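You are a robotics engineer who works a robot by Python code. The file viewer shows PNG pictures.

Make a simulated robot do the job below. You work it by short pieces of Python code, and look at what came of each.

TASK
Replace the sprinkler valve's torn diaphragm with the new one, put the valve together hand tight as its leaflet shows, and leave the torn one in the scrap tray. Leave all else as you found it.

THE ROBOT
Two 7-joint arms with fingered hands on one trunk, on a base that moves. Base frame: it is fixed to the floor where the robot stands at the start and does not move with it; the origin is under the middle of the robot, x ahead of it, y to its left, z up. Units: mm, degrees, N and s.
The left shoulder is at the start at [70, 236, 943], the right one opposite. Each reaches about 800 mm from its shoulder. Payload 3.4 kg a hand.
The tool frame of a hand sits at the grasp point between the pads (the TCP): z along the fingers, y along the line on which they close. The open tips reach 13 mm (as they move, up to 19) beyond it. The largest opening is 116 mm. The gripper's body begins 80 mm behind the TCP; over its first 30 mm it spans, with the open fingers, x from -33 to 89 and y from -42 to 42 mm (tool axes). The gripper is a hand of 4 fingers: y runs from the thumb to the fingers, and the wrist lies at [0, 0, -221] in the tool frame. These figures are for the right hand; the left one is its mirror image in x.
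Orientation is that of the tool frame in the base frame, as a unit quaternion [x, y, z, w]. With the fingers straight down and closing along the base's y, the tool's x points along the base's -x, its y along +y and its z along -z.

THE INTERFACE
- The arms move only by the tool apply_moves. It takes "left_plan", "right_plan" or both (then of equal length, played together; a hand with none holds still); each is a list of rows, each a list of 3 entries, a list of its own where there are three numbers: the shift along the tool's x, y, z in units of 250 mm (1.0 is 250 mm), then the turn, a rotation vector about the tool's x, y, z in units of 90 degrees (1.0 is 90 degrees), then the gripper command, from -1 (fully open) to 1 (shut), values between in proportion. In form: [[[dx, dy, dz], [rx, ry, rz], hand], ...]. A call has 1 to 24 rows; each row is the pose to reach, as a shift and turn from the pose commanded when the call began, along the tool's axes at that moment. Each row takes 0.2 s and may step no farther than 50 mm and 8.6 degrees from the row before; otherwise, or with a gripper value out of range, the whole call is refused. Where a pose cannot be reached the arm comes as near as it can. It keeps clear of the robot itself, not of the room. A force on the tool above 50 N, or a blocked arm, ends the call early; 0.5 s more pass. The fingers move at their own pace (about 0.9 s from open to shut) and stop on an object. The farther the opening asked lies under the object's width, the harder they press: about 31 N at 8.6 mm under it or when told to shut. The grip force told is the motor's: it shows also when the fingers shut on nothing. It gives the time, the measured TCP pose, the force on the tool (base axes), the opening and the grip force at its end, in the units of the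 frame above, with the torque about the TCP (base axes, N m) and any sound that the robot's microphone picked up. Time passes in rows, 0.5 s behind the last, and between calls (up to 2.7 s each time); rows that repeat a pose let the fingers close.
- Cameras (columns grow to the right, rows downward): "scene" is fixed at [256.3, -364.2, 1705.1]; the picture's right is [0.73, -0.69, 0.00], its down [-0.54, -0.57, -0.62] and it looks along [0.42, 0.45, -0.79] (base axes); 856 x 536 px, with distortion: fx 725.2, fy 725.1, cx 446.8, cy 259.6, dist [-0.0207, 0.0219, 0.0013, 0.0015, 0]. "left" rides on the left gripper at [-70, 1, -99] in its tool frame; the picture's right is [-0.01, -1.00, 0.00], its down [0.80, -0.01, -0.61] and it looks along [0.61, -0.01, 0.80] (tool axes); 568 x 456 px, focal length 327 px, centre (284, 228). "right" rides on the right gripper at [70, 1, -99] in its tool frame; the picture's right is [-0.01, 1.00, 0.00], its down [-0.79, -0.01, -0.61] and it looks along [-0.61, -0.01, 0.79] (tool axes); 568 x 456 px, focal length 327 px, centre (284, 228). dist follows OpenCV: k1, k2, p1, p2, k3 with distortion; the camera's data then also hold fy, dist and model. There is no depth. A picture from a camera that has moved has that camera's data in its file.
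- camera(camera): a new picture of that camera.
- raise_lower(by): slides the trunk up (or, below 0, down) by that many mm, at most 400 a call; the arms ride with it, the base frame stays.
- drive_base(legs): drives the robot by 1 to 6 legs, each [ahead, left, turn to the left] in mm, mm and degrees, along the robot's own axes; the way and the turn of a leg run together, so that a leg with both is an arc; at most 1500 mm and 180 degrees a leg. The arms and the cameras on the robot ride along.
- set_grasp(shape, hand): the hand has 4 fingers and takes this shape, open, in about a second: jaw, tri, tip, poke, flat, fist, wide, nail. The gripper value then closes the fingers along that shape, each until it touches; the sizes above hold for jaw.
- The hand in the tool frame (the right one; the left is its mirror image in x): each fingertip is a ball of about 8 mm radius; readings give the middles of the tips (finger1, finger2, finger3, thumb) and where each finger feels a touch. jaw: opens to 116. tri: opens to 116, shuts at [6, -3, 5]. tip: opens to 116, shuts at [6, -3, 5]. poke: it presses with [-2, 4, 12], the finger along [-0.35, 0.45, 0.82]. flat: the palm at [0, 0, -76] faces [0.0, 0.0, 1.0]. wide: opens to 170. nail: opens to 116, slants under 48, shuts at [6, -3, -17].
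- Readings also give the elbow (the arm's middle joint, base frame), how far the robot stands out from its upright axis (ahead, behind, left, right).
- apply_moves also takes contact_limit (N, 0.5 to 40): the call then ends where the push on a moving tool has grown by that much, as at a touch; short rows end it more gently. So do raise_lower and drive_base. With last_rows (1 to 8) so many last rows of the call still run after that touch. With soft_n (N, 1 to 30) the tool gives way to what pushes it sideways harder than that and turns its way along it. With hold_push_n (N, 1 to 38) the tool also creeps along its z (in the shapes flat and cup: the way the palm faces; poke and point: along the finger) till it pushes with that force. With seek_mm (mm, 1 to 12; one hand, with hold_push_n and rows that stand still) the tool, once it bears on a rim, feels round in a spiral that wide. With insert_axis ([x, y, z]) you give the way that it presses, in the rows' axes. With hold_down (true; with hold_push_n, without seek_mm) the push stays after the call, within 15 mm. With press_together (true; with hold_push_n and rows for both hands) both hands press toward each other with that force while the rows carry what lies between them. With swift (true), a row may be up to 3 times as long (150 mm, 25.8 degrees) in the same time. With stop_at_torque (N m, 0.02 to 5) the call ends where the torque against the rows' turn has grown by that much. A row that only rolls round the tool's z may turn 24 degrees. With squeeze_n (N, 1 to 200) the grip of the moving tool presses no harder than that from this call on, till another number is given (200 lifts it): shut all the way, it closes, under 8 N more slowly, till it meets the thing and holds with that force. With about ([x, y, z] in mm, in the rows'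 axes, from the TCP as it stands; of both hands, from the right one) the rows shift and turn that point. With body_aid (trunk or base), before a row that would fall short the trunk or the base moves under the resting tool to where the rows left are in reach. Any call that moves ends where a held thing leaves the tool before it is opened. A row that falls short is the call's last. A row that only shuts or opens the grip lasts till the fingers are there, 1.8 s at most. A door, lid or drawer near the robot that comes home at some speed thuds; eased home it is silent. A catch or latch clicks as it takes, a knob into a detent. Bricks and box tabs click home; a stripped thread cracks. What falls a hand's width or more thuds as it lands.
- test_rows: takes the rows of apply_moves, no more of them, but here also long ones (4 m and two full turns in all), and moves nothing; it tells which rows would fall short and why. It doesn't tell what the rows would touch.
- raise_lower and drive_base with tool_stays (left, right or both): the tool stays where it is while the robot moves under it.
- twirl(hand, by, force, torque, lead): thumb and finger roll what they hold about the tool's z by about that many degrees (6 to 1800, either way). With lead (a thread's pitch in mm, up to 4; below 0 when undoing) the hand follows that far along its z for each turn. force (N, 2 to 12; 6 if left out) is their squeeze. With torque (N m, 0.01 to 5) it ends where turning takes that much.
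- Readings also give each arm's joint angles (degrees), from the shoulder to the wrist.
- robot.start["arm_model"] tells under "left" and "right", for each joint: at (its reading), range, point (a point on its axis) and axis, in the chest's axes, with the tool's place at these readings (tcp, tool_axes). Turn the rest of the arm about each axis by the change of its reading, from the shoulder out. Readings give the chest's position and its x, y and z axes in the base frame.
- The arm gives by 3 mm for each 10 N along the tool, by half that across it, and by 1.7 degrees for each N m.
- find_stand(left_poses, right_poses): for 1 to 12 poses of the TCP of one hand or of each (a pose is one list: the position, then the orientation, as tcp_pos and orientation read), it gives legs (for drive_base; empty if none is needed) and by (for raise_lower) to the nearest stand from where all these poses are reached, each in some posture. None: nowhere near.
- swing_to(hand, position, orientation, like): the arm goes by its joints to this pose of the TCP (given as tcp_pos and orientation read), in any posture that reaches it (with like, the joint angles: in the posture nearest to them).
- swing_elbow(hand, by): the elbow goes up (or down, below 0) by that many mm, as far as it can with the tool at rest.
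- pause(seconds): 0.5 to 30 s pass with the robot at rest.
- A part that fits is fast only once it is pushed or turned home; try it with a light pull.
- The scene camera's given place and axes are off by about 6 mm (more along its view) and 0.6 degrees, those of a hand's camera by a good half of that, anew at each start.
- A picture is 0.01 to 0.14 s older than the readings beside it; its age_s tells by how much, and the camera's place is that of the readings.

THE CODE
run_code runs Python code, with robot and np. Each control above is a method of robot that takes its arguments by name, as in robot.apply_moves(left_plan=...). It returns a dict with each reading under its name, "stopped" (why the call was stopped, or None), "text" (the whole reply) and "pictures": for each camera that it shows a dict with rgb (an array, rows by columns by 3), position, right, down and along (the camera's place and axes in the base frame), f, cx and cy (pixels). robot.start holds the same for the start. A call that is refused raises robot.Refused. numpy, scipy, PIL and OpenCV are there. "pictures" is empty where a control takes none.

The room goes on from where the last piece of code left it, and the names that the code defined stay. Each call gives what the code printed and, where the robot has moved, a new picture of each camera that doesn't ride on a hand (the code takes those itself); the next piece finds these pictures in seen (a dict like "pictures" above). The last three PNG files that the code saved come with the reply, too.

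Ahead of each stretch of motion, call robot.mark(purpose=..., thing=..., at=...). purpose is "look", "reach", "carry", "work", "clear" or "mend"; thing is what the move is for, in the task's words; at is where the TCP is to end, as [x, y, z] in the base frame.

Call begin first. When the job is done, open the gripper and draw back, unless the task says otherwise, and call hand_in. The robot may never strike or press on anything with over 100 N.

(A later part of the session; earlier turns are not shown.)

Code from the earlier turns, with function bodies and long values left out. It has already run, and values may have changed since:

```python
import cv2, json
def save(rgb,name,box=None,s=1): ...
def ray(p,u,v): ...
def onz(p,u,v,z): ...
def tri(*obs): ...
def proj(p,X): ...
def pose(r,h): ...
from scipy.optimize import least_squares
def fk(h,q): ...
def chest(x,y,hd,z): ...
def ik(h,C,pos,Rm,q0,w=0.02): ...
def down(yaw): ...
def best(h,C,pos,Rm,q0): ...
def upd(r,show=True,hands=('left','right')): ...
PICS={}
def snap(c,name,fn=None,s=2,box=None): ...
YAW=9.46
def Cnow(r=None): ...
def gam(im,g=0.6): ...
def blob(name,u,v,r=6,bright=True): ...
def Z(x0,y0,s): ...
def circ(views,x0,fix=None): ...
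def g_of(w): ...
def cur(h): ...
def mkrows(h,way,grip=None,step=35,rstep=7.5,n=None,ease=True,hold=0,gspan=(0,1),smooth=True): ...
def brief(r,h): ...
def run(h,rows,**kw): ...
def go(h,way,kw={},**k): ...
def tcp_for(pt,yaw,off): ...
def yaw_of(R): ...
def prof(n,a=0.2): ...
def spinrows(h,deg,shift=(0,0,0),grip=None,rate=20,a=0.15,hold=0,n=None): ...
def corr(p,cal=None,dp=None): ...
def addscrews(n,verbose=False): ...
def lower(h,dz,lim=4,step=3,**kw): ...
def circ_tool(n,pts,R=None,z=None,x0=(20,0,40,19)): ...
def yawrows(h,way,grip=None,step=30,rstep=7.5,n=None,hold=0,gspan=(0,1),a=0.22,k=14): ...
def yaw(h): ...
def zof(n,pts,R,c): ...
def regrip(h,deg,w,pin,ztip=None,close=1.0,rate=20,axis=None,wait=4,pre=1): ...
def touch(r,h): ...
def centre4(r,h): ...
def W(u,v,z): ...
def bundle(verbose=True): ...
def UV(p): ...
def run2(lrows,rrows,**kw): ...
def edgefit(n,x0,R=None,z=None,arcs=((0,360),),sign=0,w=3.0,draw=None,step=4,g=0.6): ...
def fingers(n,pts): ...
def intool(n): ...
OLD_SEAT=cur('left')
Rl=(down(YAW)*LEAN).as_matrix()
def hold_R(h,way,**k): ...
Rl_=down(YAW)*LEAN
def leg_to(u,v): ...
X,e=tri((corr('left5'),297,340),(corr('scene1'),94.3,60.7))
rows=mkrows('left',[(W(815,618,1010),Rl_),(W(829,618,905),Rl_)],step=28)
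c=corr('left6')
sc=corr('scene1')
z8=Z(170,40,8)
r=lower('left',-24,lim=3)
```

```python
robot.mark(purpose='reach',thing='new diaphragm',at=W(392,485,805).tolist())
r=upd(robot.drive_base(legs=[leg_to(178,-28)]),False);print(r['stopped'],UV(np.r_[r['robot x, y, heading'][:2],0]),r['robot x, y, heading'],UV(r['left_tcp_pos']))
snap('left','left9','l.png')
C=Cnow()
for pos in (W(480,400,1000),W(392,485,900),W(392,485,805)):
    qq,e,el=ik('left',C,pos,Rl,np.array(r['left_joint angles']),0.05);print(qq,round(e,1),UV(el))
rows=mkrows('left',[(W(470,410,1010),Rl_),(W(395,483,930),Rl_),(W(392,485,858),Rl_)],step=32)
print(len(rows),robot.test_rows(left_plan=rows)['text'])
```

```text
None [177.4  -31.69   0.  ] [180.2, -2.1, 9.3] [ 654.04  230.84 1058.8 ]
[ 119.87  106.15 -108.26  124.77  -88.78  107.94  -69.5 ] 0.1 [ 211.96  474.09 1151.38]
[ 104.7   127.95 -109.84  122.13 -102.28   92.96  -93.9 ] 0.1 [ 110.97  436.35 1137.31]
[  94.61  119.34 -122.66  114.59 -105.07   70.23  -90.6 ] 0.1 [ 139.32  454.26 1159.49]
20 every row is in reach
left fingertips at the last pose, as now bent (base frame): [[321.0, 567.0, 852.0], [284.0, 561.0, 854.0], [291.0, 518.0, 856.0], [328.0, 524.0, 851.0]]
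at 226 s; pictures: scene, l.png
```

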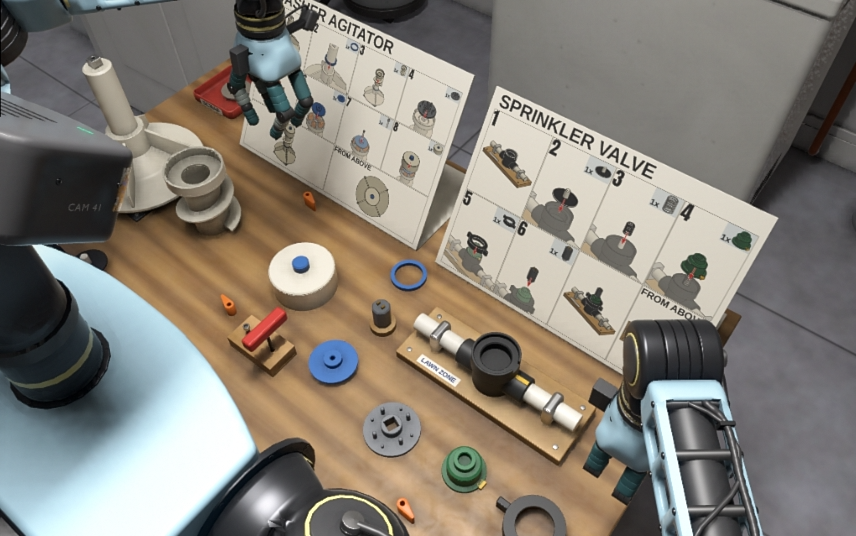

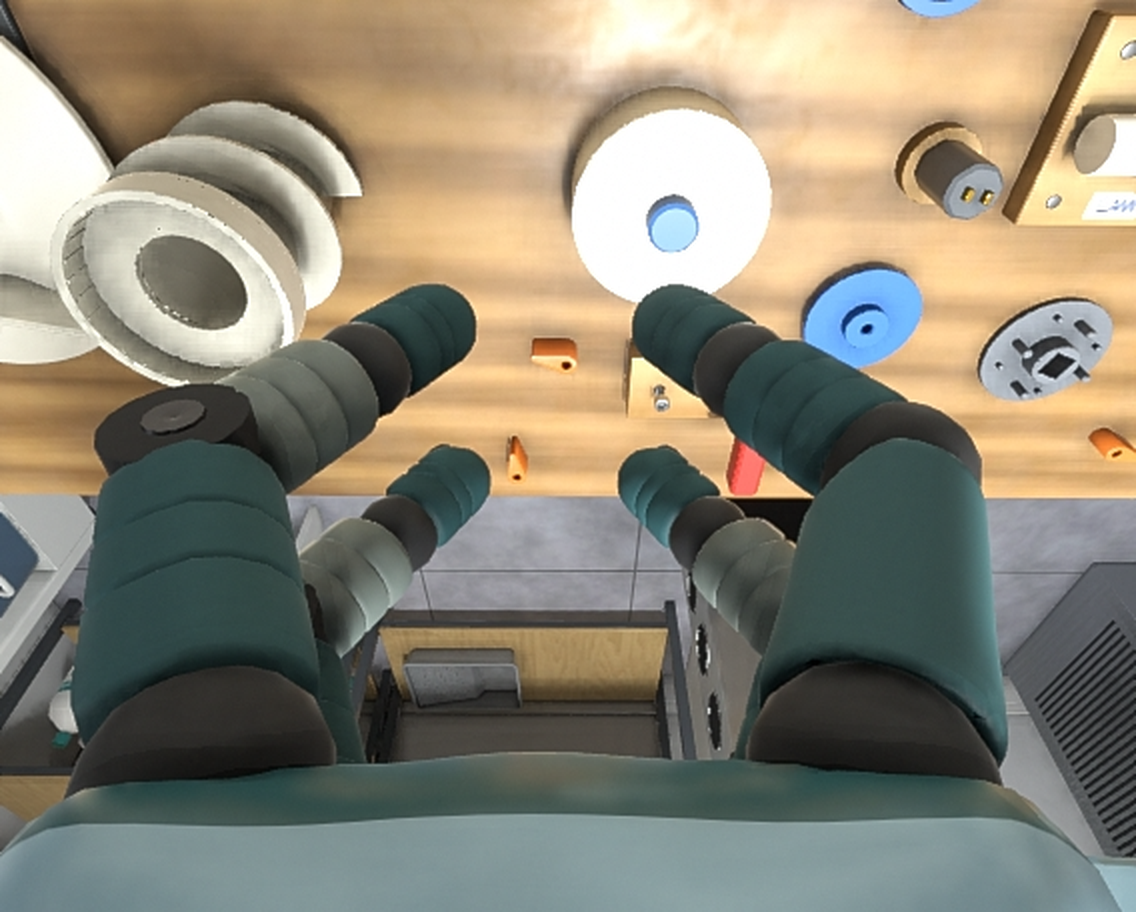

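```python
r=run('left',rows);print(UV(r['left_elbow']))
snap('left','left10','l.png')
print('disc',edgefit('left10',(-18.5,0,69,29.4),R=29.4,w=14,sign=1,draw='b.png'))
```

```text
t=230.2 left p=[305.8 543.6 858.1] yaw=9.3 tilt=[-4.97 -0.98] F=[0.1, -0.1, 0.5] T=[0.0, 0.0, 0.0] gap=28.3 grip=0.1 stopped=None
   tips [[-19.0, 22.7, 4.5], [18.9, 21.8, 5.0], [18.3, -21.8, 4.0], [-19.1, -22.1, 5.1]] q [100.4, 125.3, -115.9, 119.4, -104.1, 83.1, -93.2]
   > right_touch: [[19.7, 9.8, 3.8], -, -, [17.8, -8.4, 3.8]]
   > left joints allow a turn about the tool's z of: [80.0, -280.0]
[ 114.54  445.84 1148.1 ]
disc (array([-21.78,  -2.79,  69.42,  29.4 ]), 90, 0.1)
at 230 s; pictures: scene, l.png, b.png
```

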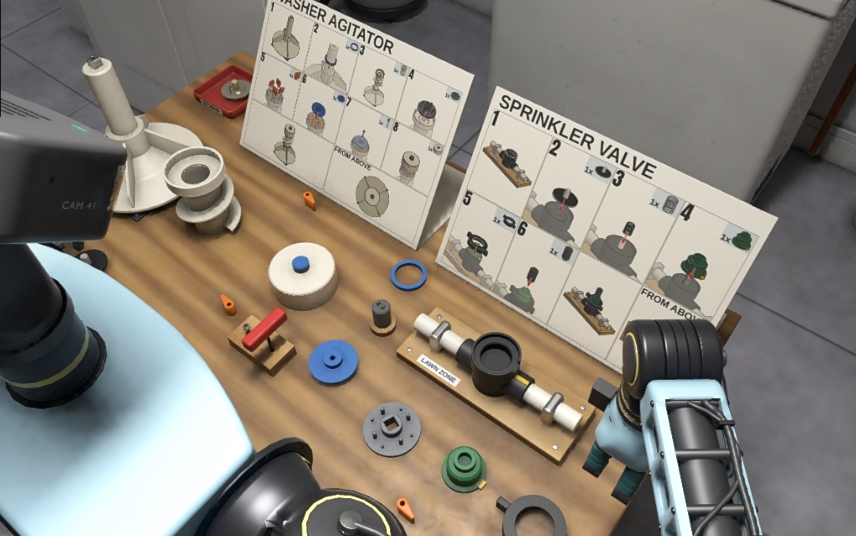

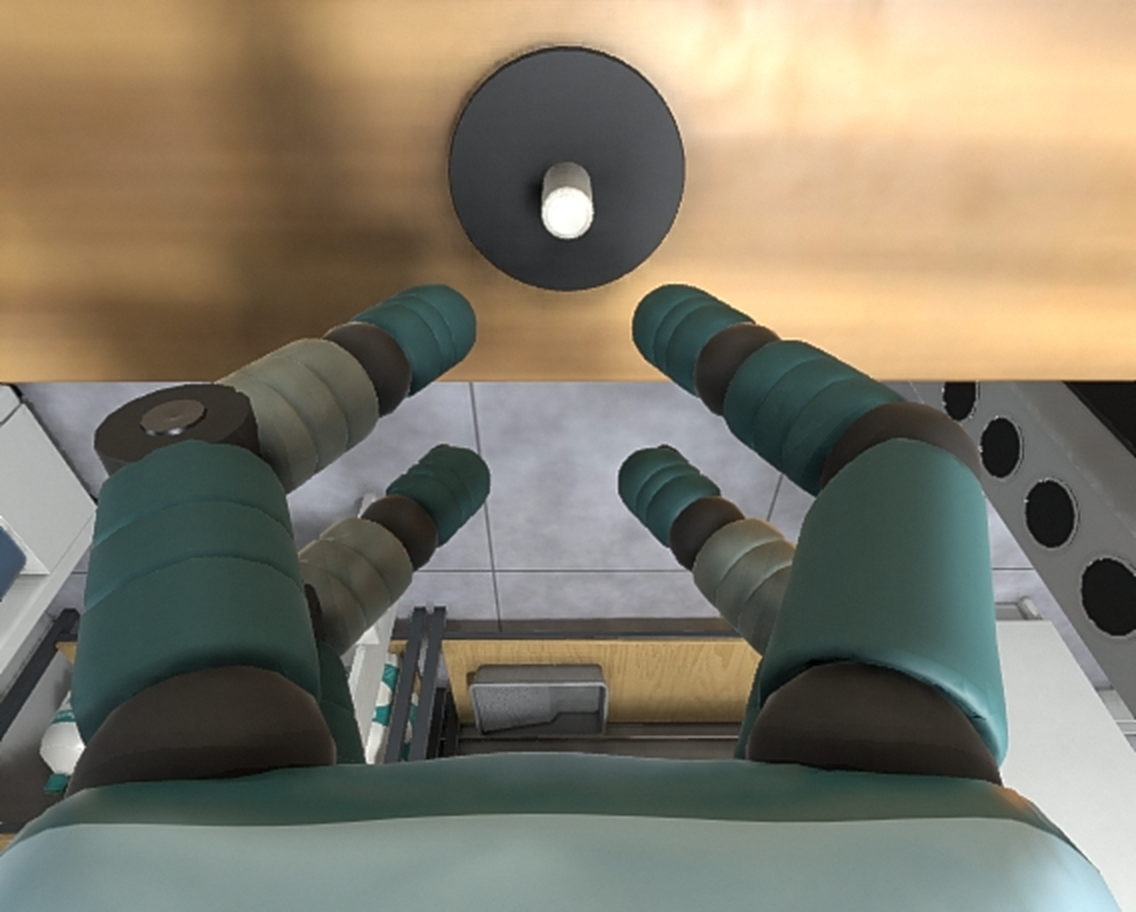

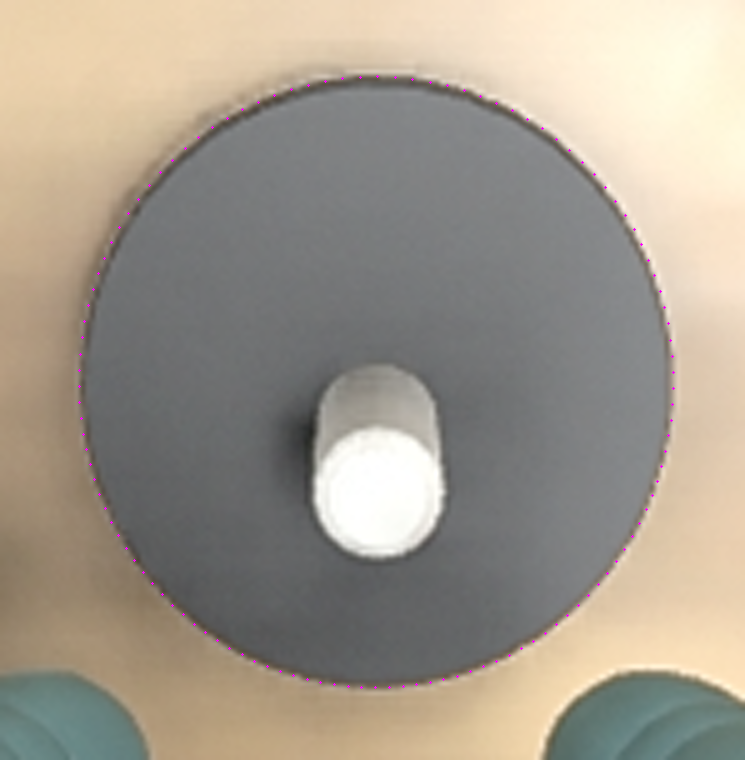

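```python
print('ref',edgefit('left8',(-19,0,17,29.4),R=29.4,w=4,arcs=((100,260),(-40,40)),sign=0,draw='a.png'))
p0,R0=cur('left');d=down(YAW).apply([-2.3,-2.8,0])
rows=mkrows('left',[(p0+d+[0,0,-20],None),(p0+d+[0,0,-43],None)],grip=g_of(22),step=14)
run('left',rows)
snap('left','left11','l.png')
print('disc',edgefit('left11',(-19,0,27,29.4),R=29.4,w=8,arcs=((100,260),(-40,40)),sign=1,draw='b.png'))
```

```text
ref (array([-20.81,  -0.03,  16.55,  29.4 ]), 60, 0.08)
t=231.6 left p=[308.1 540.8 816. ] yaw=9.2 tilt=[-5.08 -1.1 ] F=[-0.2, 0.3, 0.4] T=[-0.01, 0.02, 0.0] gap=20.9 grip=0.1 stopped=None
   tips [[-18.3, 18.8, 5.0], [18.7, 19.4, 4.3], [19.0, -18.8, 3.5], [-18.7, -18.5, 5.2]] q [102.0, 122.2, -124.9, 115.7, -107.1, 76.1, -91.8]
   > right_touch: [[19.3, 9.7, 4.2], -, -, [17.4, -7.9, 4.4]]
   > left joints allow a turn about the tool's z of: [80.0, -280.0]
disc (array([-19.8 ,  -0.59,  27.34,  29.4 ]), 60, 0.11)
at 232 s; pictures: scene, a.png, l.png, b.png
```

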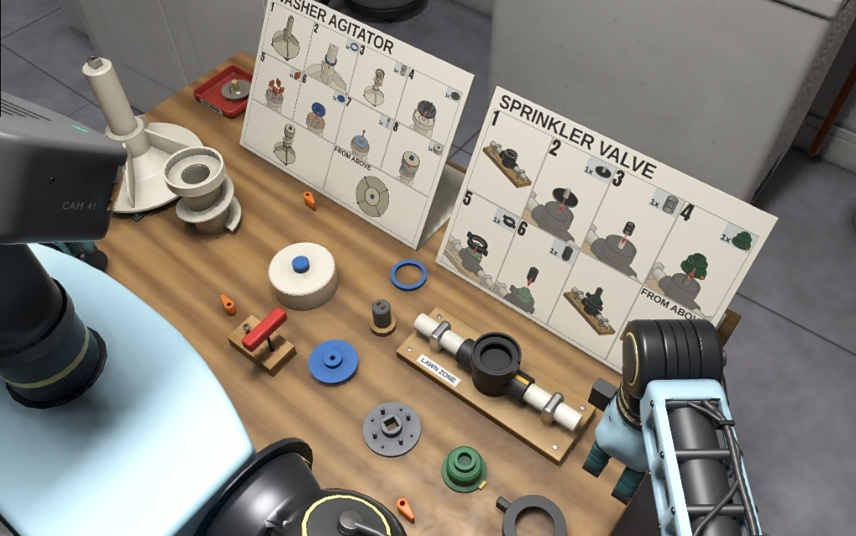

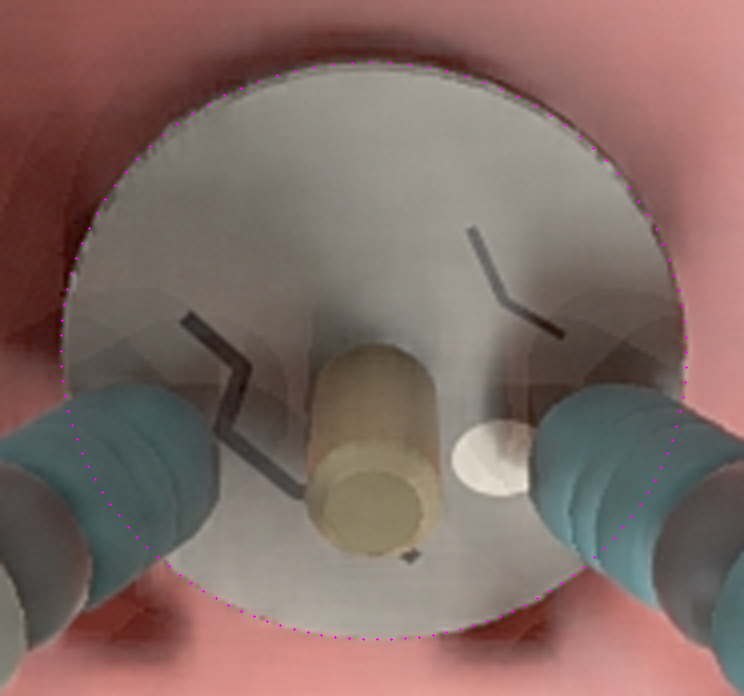

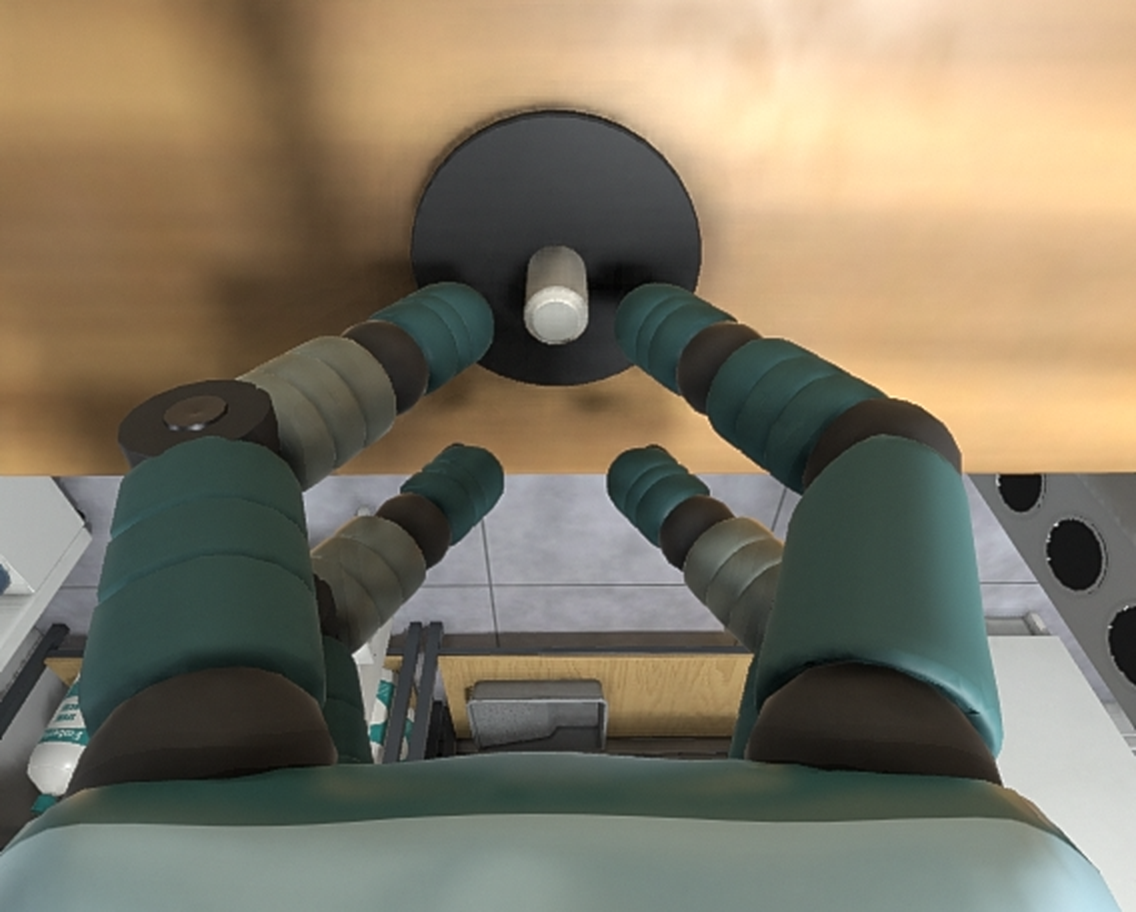

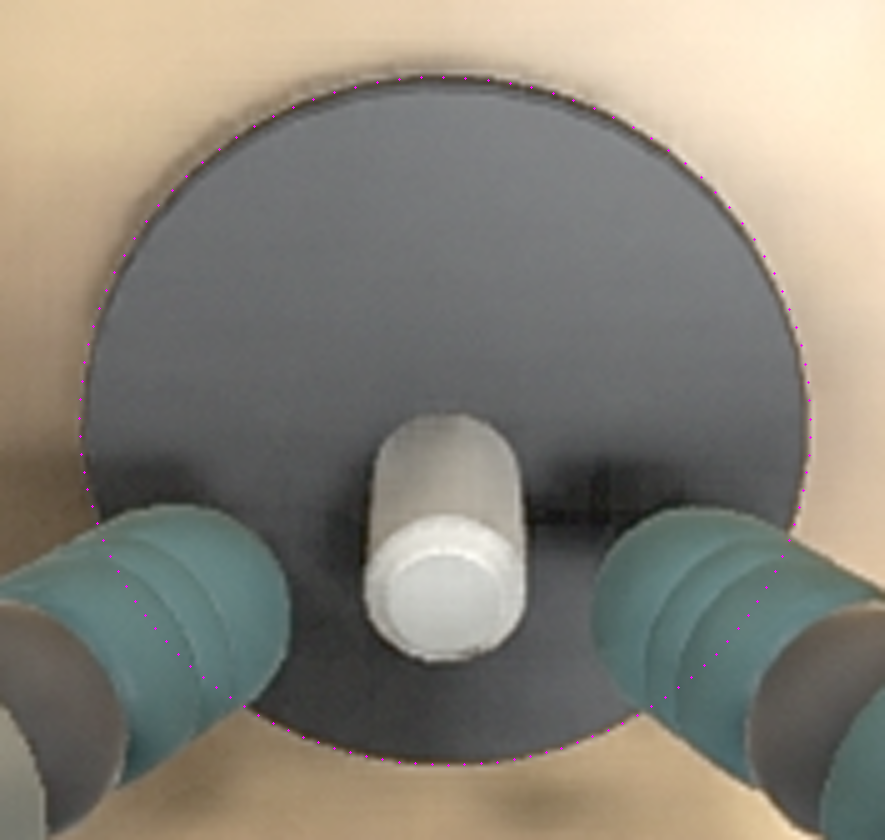

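```python
p0,R0=cur('left');d=down(YAW).apply([-0.2,-0.3,0])
rows=mkrows('left',[(p0+d+[0,0,-9.5],None)],n=3)
rows+=[[rows[-1][0],rows[-1][1],1.0]]*6
run('left',rows,squeeze_n=12)
snap('left','left12')
print('disc',edgefit('left12',(-19,0,18,29.4),R=29.4,w=6,arcs=((100,260),(-25,25)),sign=1,draw='a.png'))
robot.mark(purpose='carry',thing='new diaphragm',at=OLD_SEAT[0].tolist())
p0,R0=cur('left')
run('left',mkrows('left',[(p0+[0,0,60],None)],step=16))
snap('left','left13','l.png')
print('disc',edgefit('left13',(-19,0,18,29.4),R=29.4,w=6,arcs=((100,260),(-25,25)),sign=1,draw='b.png'))
```

```text
t=234.2 left p=[309.6 539.3 805.3] yaw=9.3 tilt=[-4.97 -0.98] F=[-0.5, -0.5, 0.0] T=[-0.04, -0.01, -0.01] gap=5.1 grip=11.6 stopped=None
   tips [[-18.4, 12.1, 4.1], [18.4, 5.2, 3.4], [18.9, -4.6, 3.6], [-18.7, -10.9, 3.9]] q [101.8, 121.1, -126.7, 114.5, -107.4, 73.9, -91.4]
   > left_mean force: [0.05, -0.05, 0.14]
   > left_touch: [[-17.4, 7.0, 4.9], -, -, [-18.0, -6.0, 4.4]]
   > right_mean force: [0.13, 0.02, -0.04]
   > right_touch: [[18.8, 10.3, 4.3], -, -, [17.1, -8.4, 4.5]]
   > left joints allow a turn about the tool's z of: [80.0, -280.0]
disc (array([-18.34,   0.15,  15.74,  29.4 ]), 53, 0.17)
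t=235.8 left p=[309.7 540.  864.6] yaw=9.3 tilt=[-4.86 -0.97] F=[-0.6, -0.5, 0.6] T=[-0.02, 0.03, 0.0] gap=5.1 grip=11.9 stopped=None
   tips [[-18.4, 12.1, 4.1], [18.4, 5.2, 3.4], [18.9, -4.6, 3.6], [-18.7, -10.9, 3.9]] q [101.0, 125.3, -115.1, 120.3, -103.8, 84.4, -92.5]
   > left_touch: [[-18.2, 7.4, 4.5], -, -, [-18.3, -5.2, 4.0]]
   > right_touch: [[19.2, 9.7, 3.9], -, -, [17.8, -8.2, 3.3]]
   > left joints allow a turn about the tool's z of: [80.0, -280.0]
disc (array([-18.1 ,   0.04,  16.3 ,  29.4 ]), 53, 0.16)
at 236 s; pictures: scene, a.png, l.png, b.png
```

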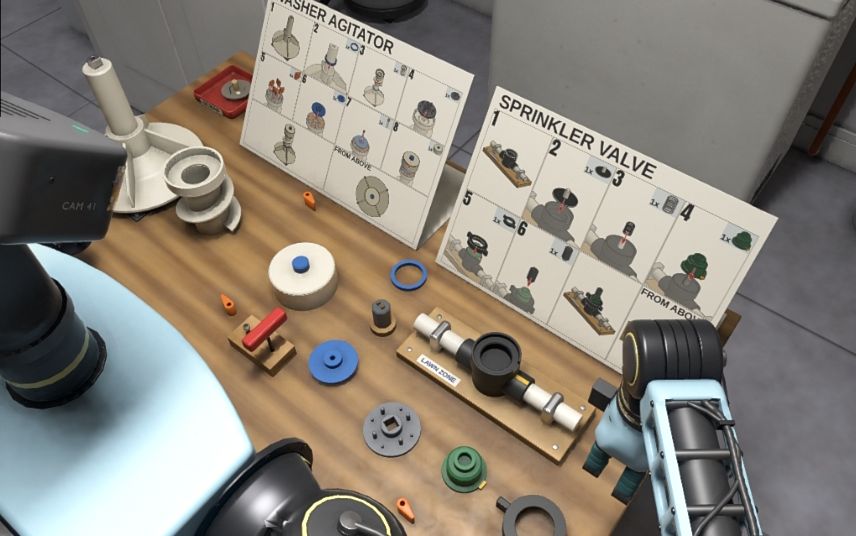

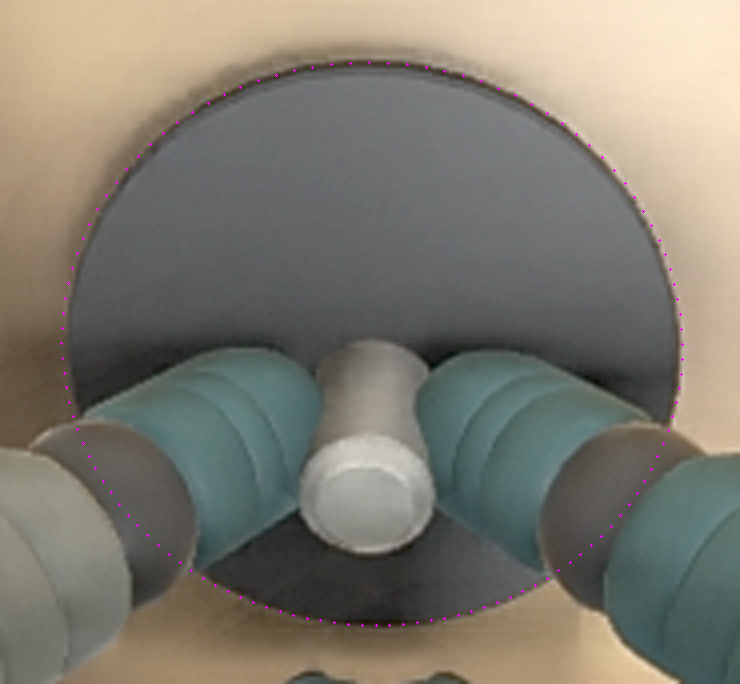

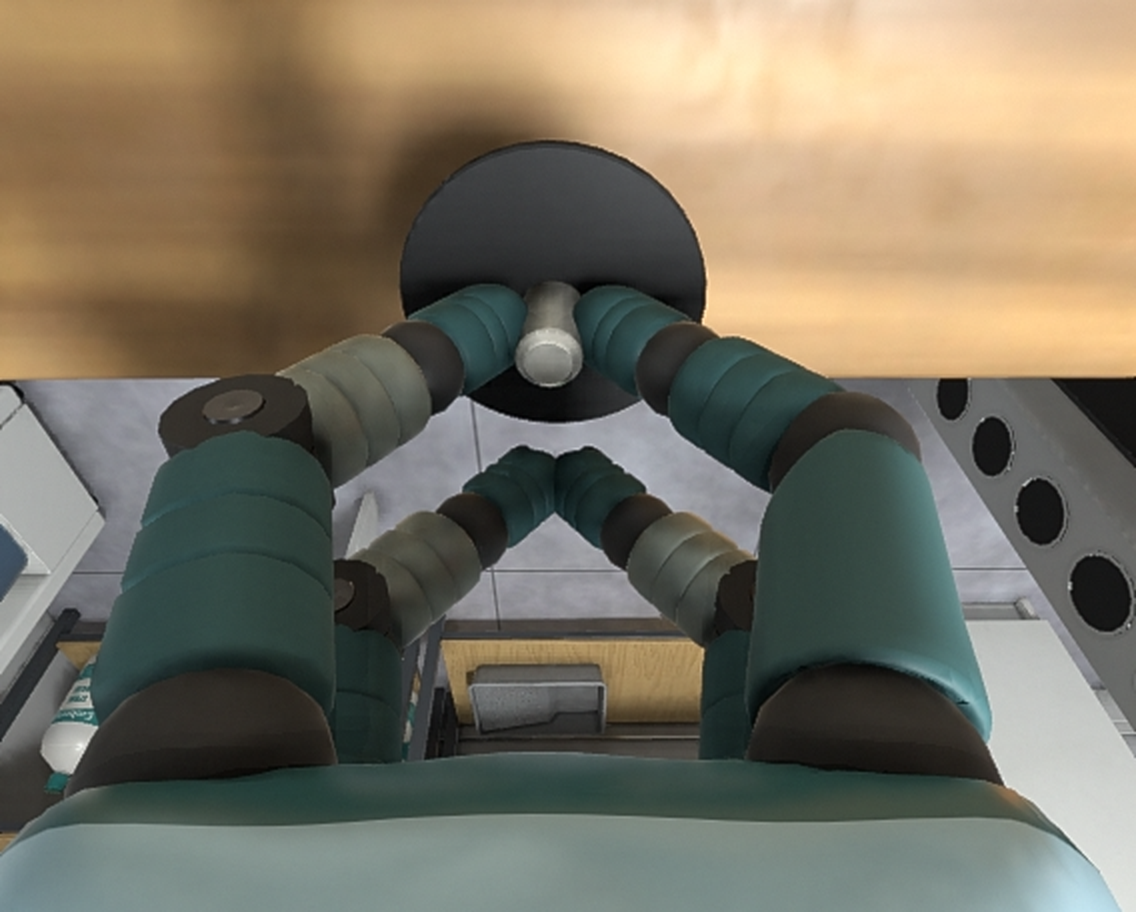

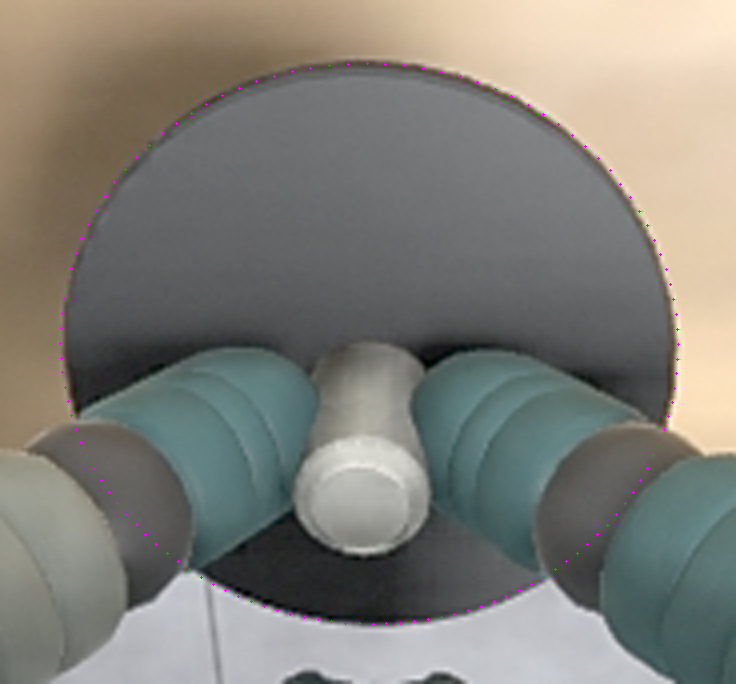

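```python
from scipy.ndimage import map_coordinates
def outline(n,c0,R,arcs,w=5,sign=1,step=3,g=0.7):
    ct=intool(n);im=cv2.GaussianBlur(gam(PICS[n]['rgb'],g).astype(np.float32).sum(2),(0,0),0.5)
    ang=np.radians(np.concatenate([np.arange(a,b,step) for a,b in arcs]))
    C=lambda r:np.stack([c0[0]+r*np.cos(ang),c0[1]+r*np.sin(ang),np.full(len(ang),c0[2])],1)
    uv=proj(ct,C(R));nn=proj(ct,C(R+.5))-uv;nn/=np.linalg.norm(nn,axis=1)[:,None];s_=np.arange(-w,w+.01,.1);pts=[]
    for q,d in zip(uv,nn):
        Pn=q+np.outer(s_,d)-.5;f=lambda o:map_coordinates(im,[(Pn+o*d)[:,1],(Pn+o*d)[:,0]],order=3,mode='nearest')
        gd=sign*(f(.5)-f(-.5));i=np.argmax(gd)
        if gd[i]>10: pts.append(q+s_[i]*d)
    return np.array(pts)
def discfit(n,pts,top,x0,R=29.5,T=2.0,H=18.7,fixtilt=False):
    ct=intool(n);rays=[ray(ct,u,v) for u,v in pts]
    def res(x):
        nz=np.array([x[3],x[4],1.]);nz/=np.linalg.norm(nz);c=x[:3];out=[]
        Hh=x[5] if fixtilt else H
        for o,d in rays:
            e=[]
            for t in(0,T):
                cc=c+t*nz;X=o+d*((cc-o)@nz)/(d@nz);e.append(np.linalg.norm(X-cc)-R)
            out.append(min(e))
        out=np.r_[out,(proj(ct,c-Hh*nz)[0]-top)*1.0]
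        return np.r_[out,x[3:5]*(1000 if fixtilt else 0)]
    o=least_squares(res,np.r_[x0,0,0,[H] if fixtilt else []],loss='soft_l1',f_scale=.2)
    return o.x[:3],np.degrees(o.x[3:5]),o.x[5:],round(float(np.std(o.fun)),2)
o11=outline('left11',(-19.8,-.6,27.3),29.4,((90,270),(-40,40)))
for R,T in((29.5,2),(29.5,3),(30,3)): print(R,T,discfit('left11',o11,(277.7,160.7),(-19,0,27),R,T,fixtilt=True))
o13=outline('left13',(-18.1,0,16.3),29.4,((92,268),(-28,28)))
save(gam(PICS['left13']['rgb'],1.2),'a.png',(250,130,300,200),14);save(gam(PICS['left11']['rgb'],1.2),'b.png',(250,115,300,185),14)
```

```text
29.5 2 (array([-19.09,  -0.55,  28.36]), array([-0., -0.]), array([20.23]), 0.16)
29.5 3 (array([-18.85,  -0.54,  28.64]), array([-0., -0.]), array([20.1]), 0.18)
30 3 (array([-17.8 ,  -0.53,  30.75]), array([-0., -0.]), array([20.45]), 0.18)
at 236 s; pictures: a.png, b.png
```

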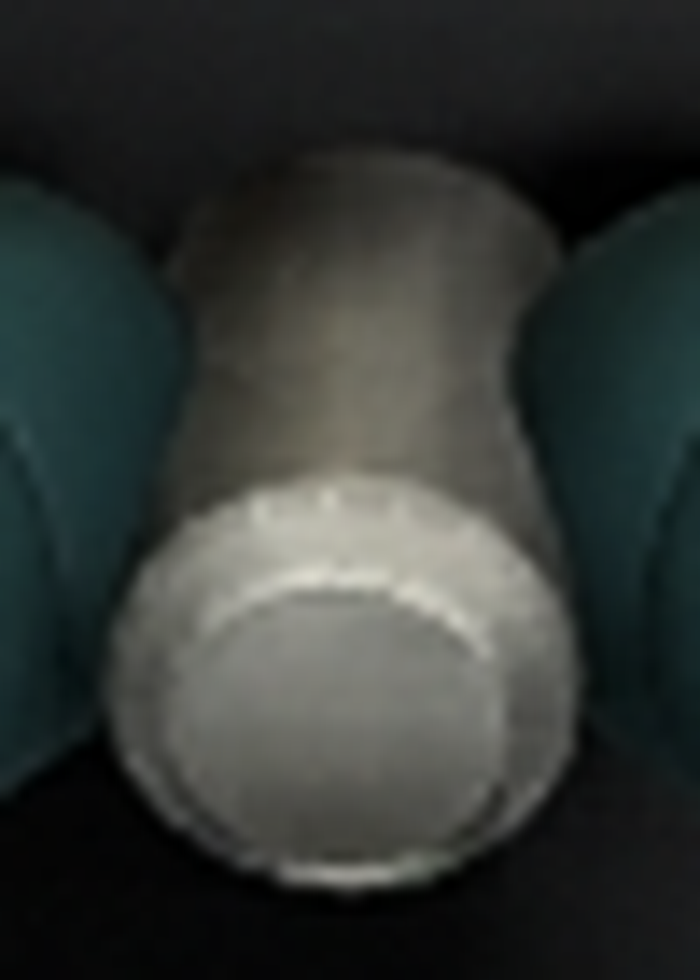

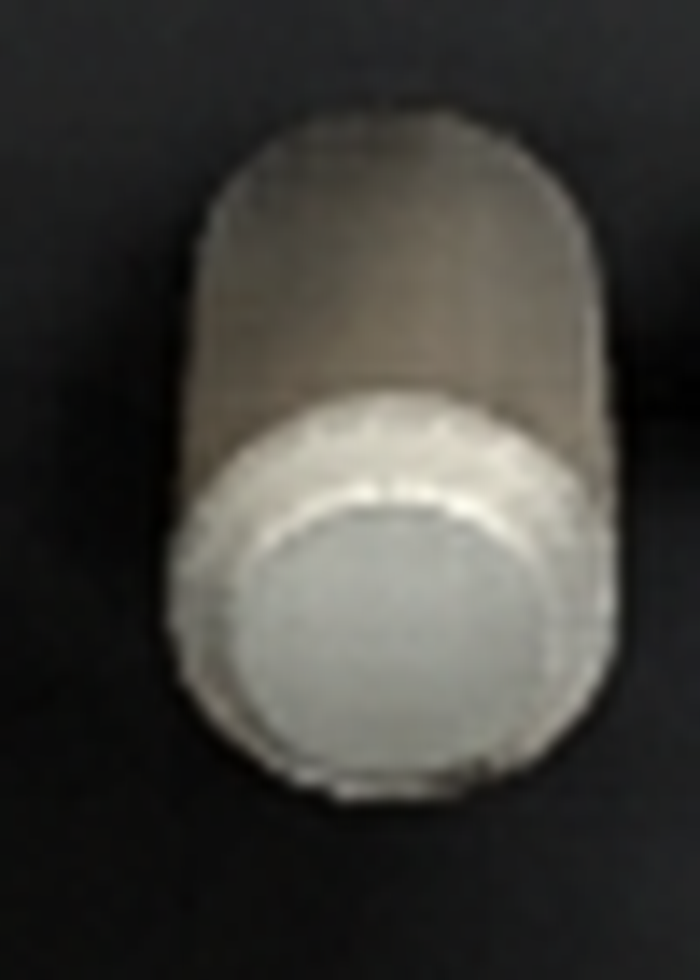

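```python
t11=(250+390/14,115+637/14);t13=(250+337/14,130+725/14)
f=discfit('left11',o11,t11,(-19,0,27),29.5,2,fixtilt=True);print(f);H_=f[2][0]
print('11 free',discfit('left11',o11,t11,(-19,0,27),29.5,2,H_))
print('13 free',discfit('left13',o13,t13,(-19,0,17),29.5,2,H_))
print('13 level',discfit('left13',o13,t13,(-19,0,17),29.5,2,fixtilt=True))
p0,_=cur('left');tl=OLD_SEAT[0]
rows=mkrows('left',[(W(400,470,935),Rl_),(W(500,250,965),Rl_),(W(600,-100,960),Rl_),(np.r_[tl[:2],935],Rl_)],step=44)
print(len(rows),robot.test_rows(left_plan=rows)['text'])
```

```text
(array([-19.09,  -0.56,  28.36]), array([-0., -0.]), array([20.09]), 0.16)
11 free (array([-19.09,  -0.56,  28.34]), array([-0.04, -0.2 ]), array([], dtype=float64), 0.16)
13 free (array([-17.38,   0.14,  17.11]), array([ 0.08, -1.81]), array([], dtype=float64), 0.07)
13 level (array([-17.36,   0.12,  17.11]), array([ 0., -0.]), array([20.05]), 0.25)
24 every row is in reach
left fingertips at the last pose, as now bent (base frame): [[649.0, -44.0, 929.0], [613.0, -57.0, 932.0], [615.0, -67.0, 932.0], [653.0, -66.0, 929.0]]
at 236 s; pictures: scene
```

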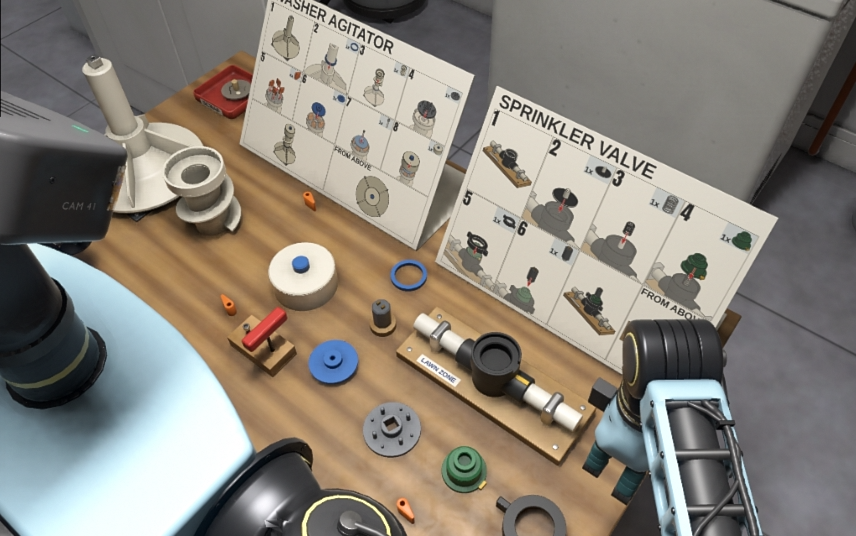

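```python
run('left',rows)
snap('left','left14','l.png');save(gam(PICS['left14']['rgb'],.45),'a.png',(190,0,370,150),7)
```

```text
t=241.7 left p=[633.3 -57.6 933.8] yaw=9.9 tilt=[-5.   -0.66] F=[-0.7, 0.3, -1.1] T=[0.01, 0.02, -0.01] gap=5.5 grip=11.9 stopped=None
   tips [[-18.4, 12.1, 4.1], [18.4, 5.2, 3.4], [18.9, -4.6, 3.6], [-19.0, -10.5, 3.6]] q [92.4, -12.5, -99.6, 59.4, -78.1, 84.1, -18.9]
   > left_touch: [[-18.6, 7.1, 3.3], -, -, [-17.8, -5.5, 4.4]]
   > right_touch: [[19.4, 10.1, 4.3], -, -, [17.2, -8.0, 4.0]]
   > left joints allow a turn about the tool's z of: [150.0, -200.0]
at 242 s; pictures: scene, l.png, a.png
```

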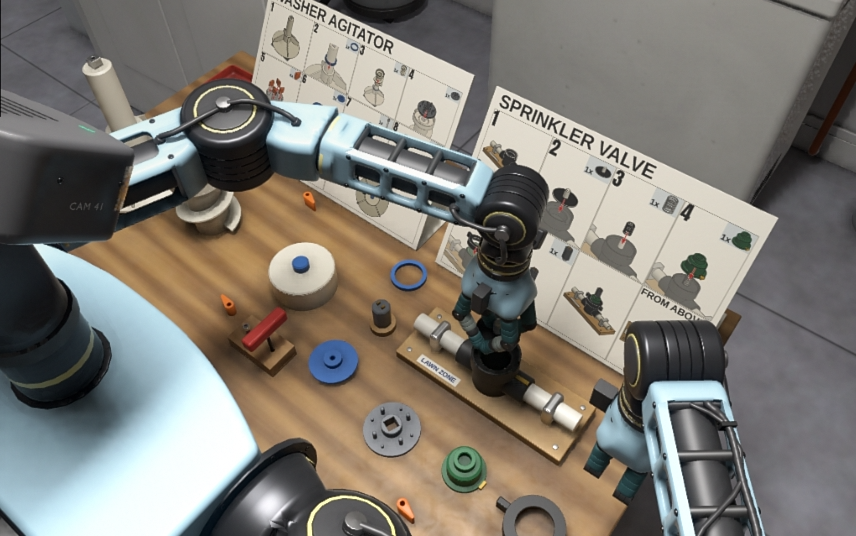

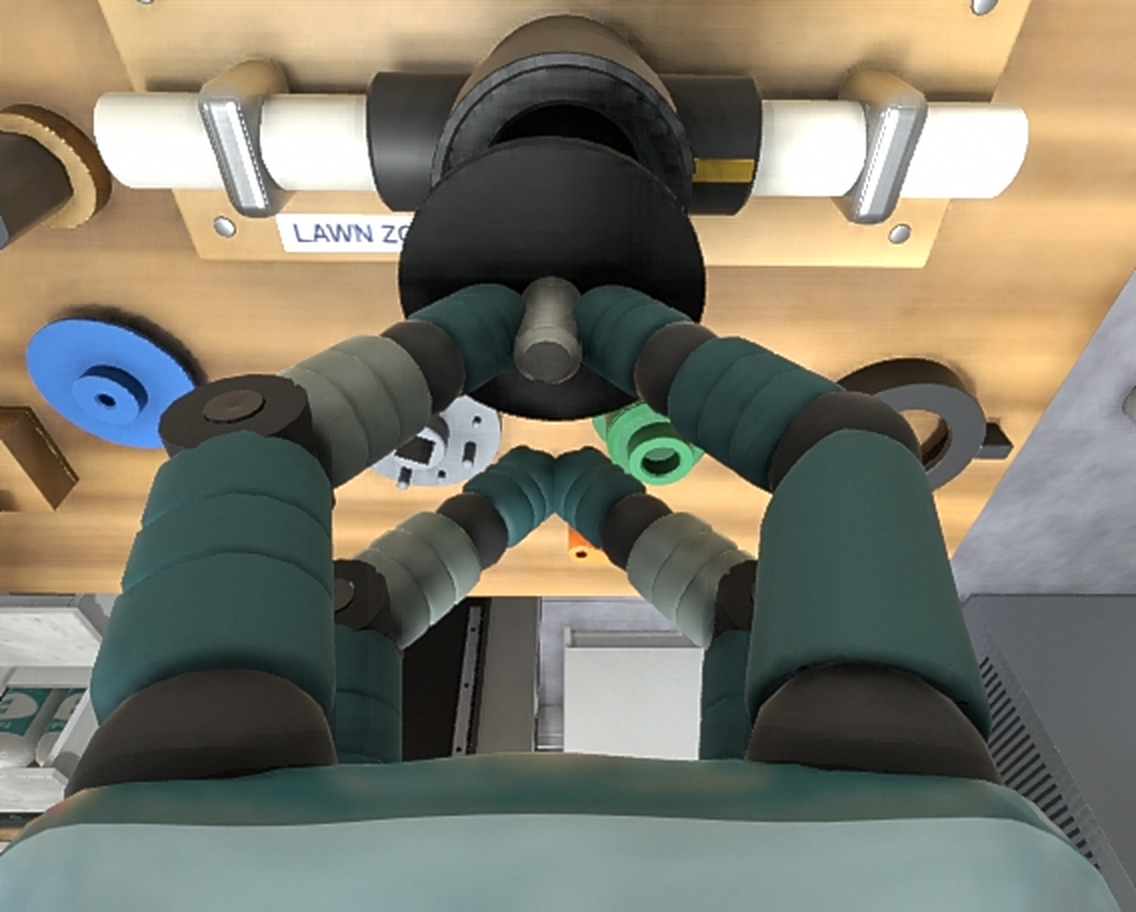

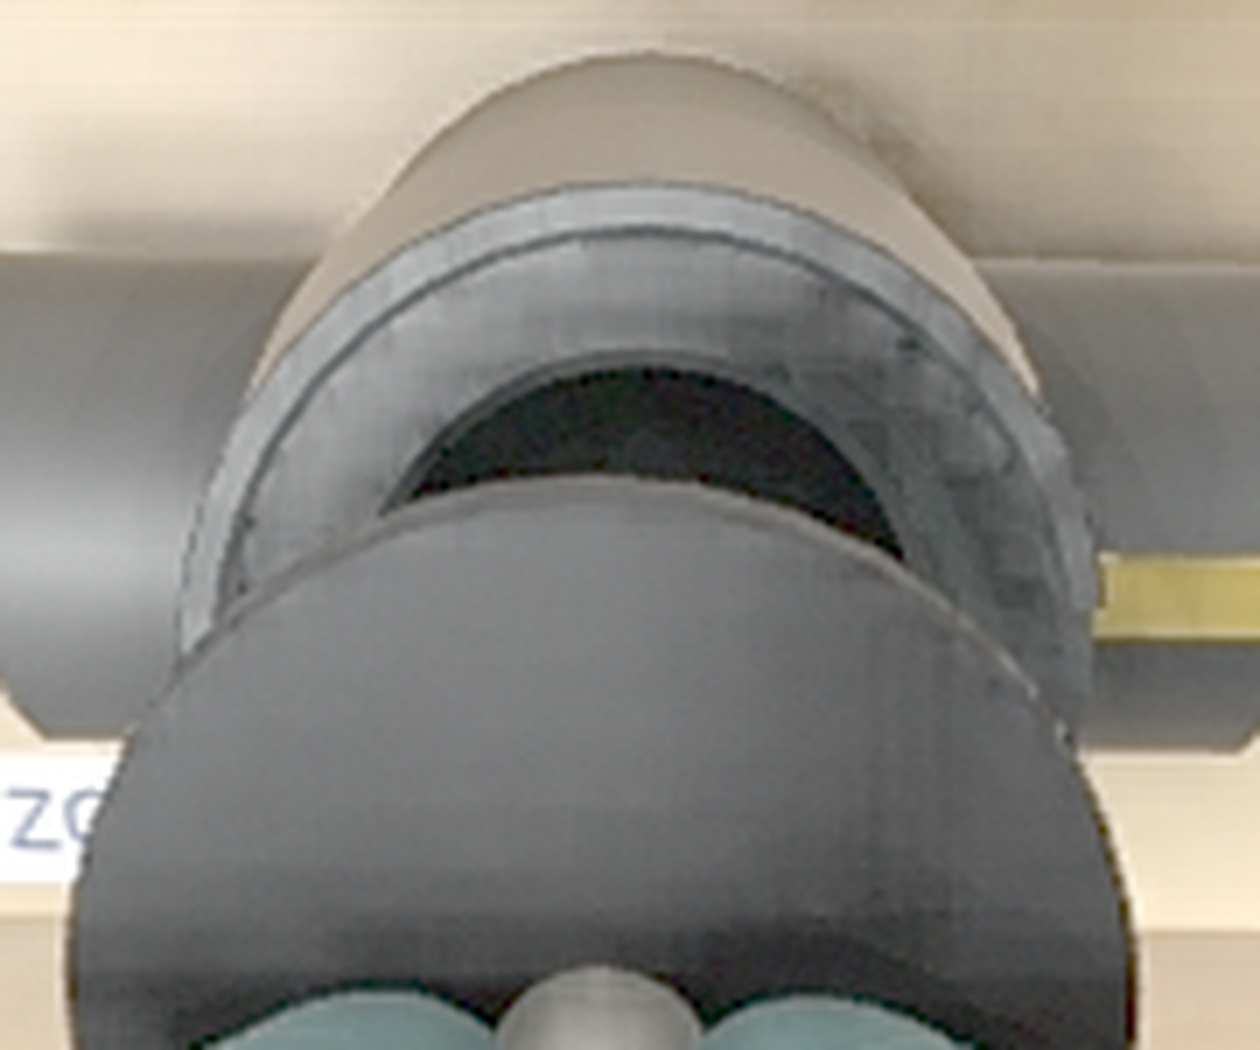

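```python
z7=Z(190,0,7)
x,e=circ_tool('left14',z7([(645,181),(500,205),(360,280),(250,395),(195,520),(178,630),(800,207),(930,285),(1035,400),(1090,540)]),R=33.7,x0=(-19,0,72,14));print('rim',x,e)
o14=outline('left14',(-18.3,0.3,16.3),29.4,((85,125),(235,275),(-28,28)))
dsc=discfit('left14',o14,(273.5,180.2),(-19,0,17),29.5,2,H_);print(dsc)
print('ref left3 rim',edgefit('left3',(-19,0,15.5,33.7),R=33.7,arcs=((95,255),(-25,25)),w=3))
```

```text
rim [-16.23  -1.54  71.13] 0.1
(array([-17.78,   0.44,  17.33]), array([ 0.36, -1.37]), array([], dtype=float64), 0.05)
ref left3 rim (array([-18.65,  -0.65,  15.32,  33.7 ]), 53, 0.15)
at 242 s; pictures: none, as the robot has not moved
```

```python
p0,R0=cur('left');d=down(yaw('left')).apply([1.5,-1.9,0])
run('left',mkrows('left',[(p0+d+[0,0,-18],None),(p0+d+[0,0,-44],None)],step=13))
snap('left','left15','l.png');save(gam(PICS['left15']['rgb'],.45),'a.png',(175,30,385,230),6)
print('rim',edgefit('left15',(-17.8,0,27,33.7),R=33.7,arcs=((95,255),),w=3,draw='b.png'))
```

```text
t=243.3 left p=[632.4 -60.7 890. ] yaw=9.6 tilt=[-5.   -0.65] F=[0.0, -0.6, 0.2] T=[0.0, -0.02, 0.0] gap=5.5 grip=12.4 stopped=None
   tips [[-18.4, 12.1, 4.1], [18.4, 5.2, 3.4], [18.9, -4.6, 3.6], [-19.0, -10.5, 3.6]] q [87.8, -14.0, -102.7, 57.1, -80.4, 80.3, -19.6]
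   > left_touch: [[-18.9, 6.9, 3.7], -, -, [-17.7, -5.2, 3.5]]
   > right_touch: [[18.9, 10.2, 4.5], -, -, [17.6, -8.0, 4.4]]
   > left joints allow a turn about the tool's z of: [150.0, -190.0]
rim (array([-17.5 ,  -1.16,  26.82,  33.7 ]), 39, 0.17)
at 243 s; pictures: scene, l.png, a.png, b.png
```

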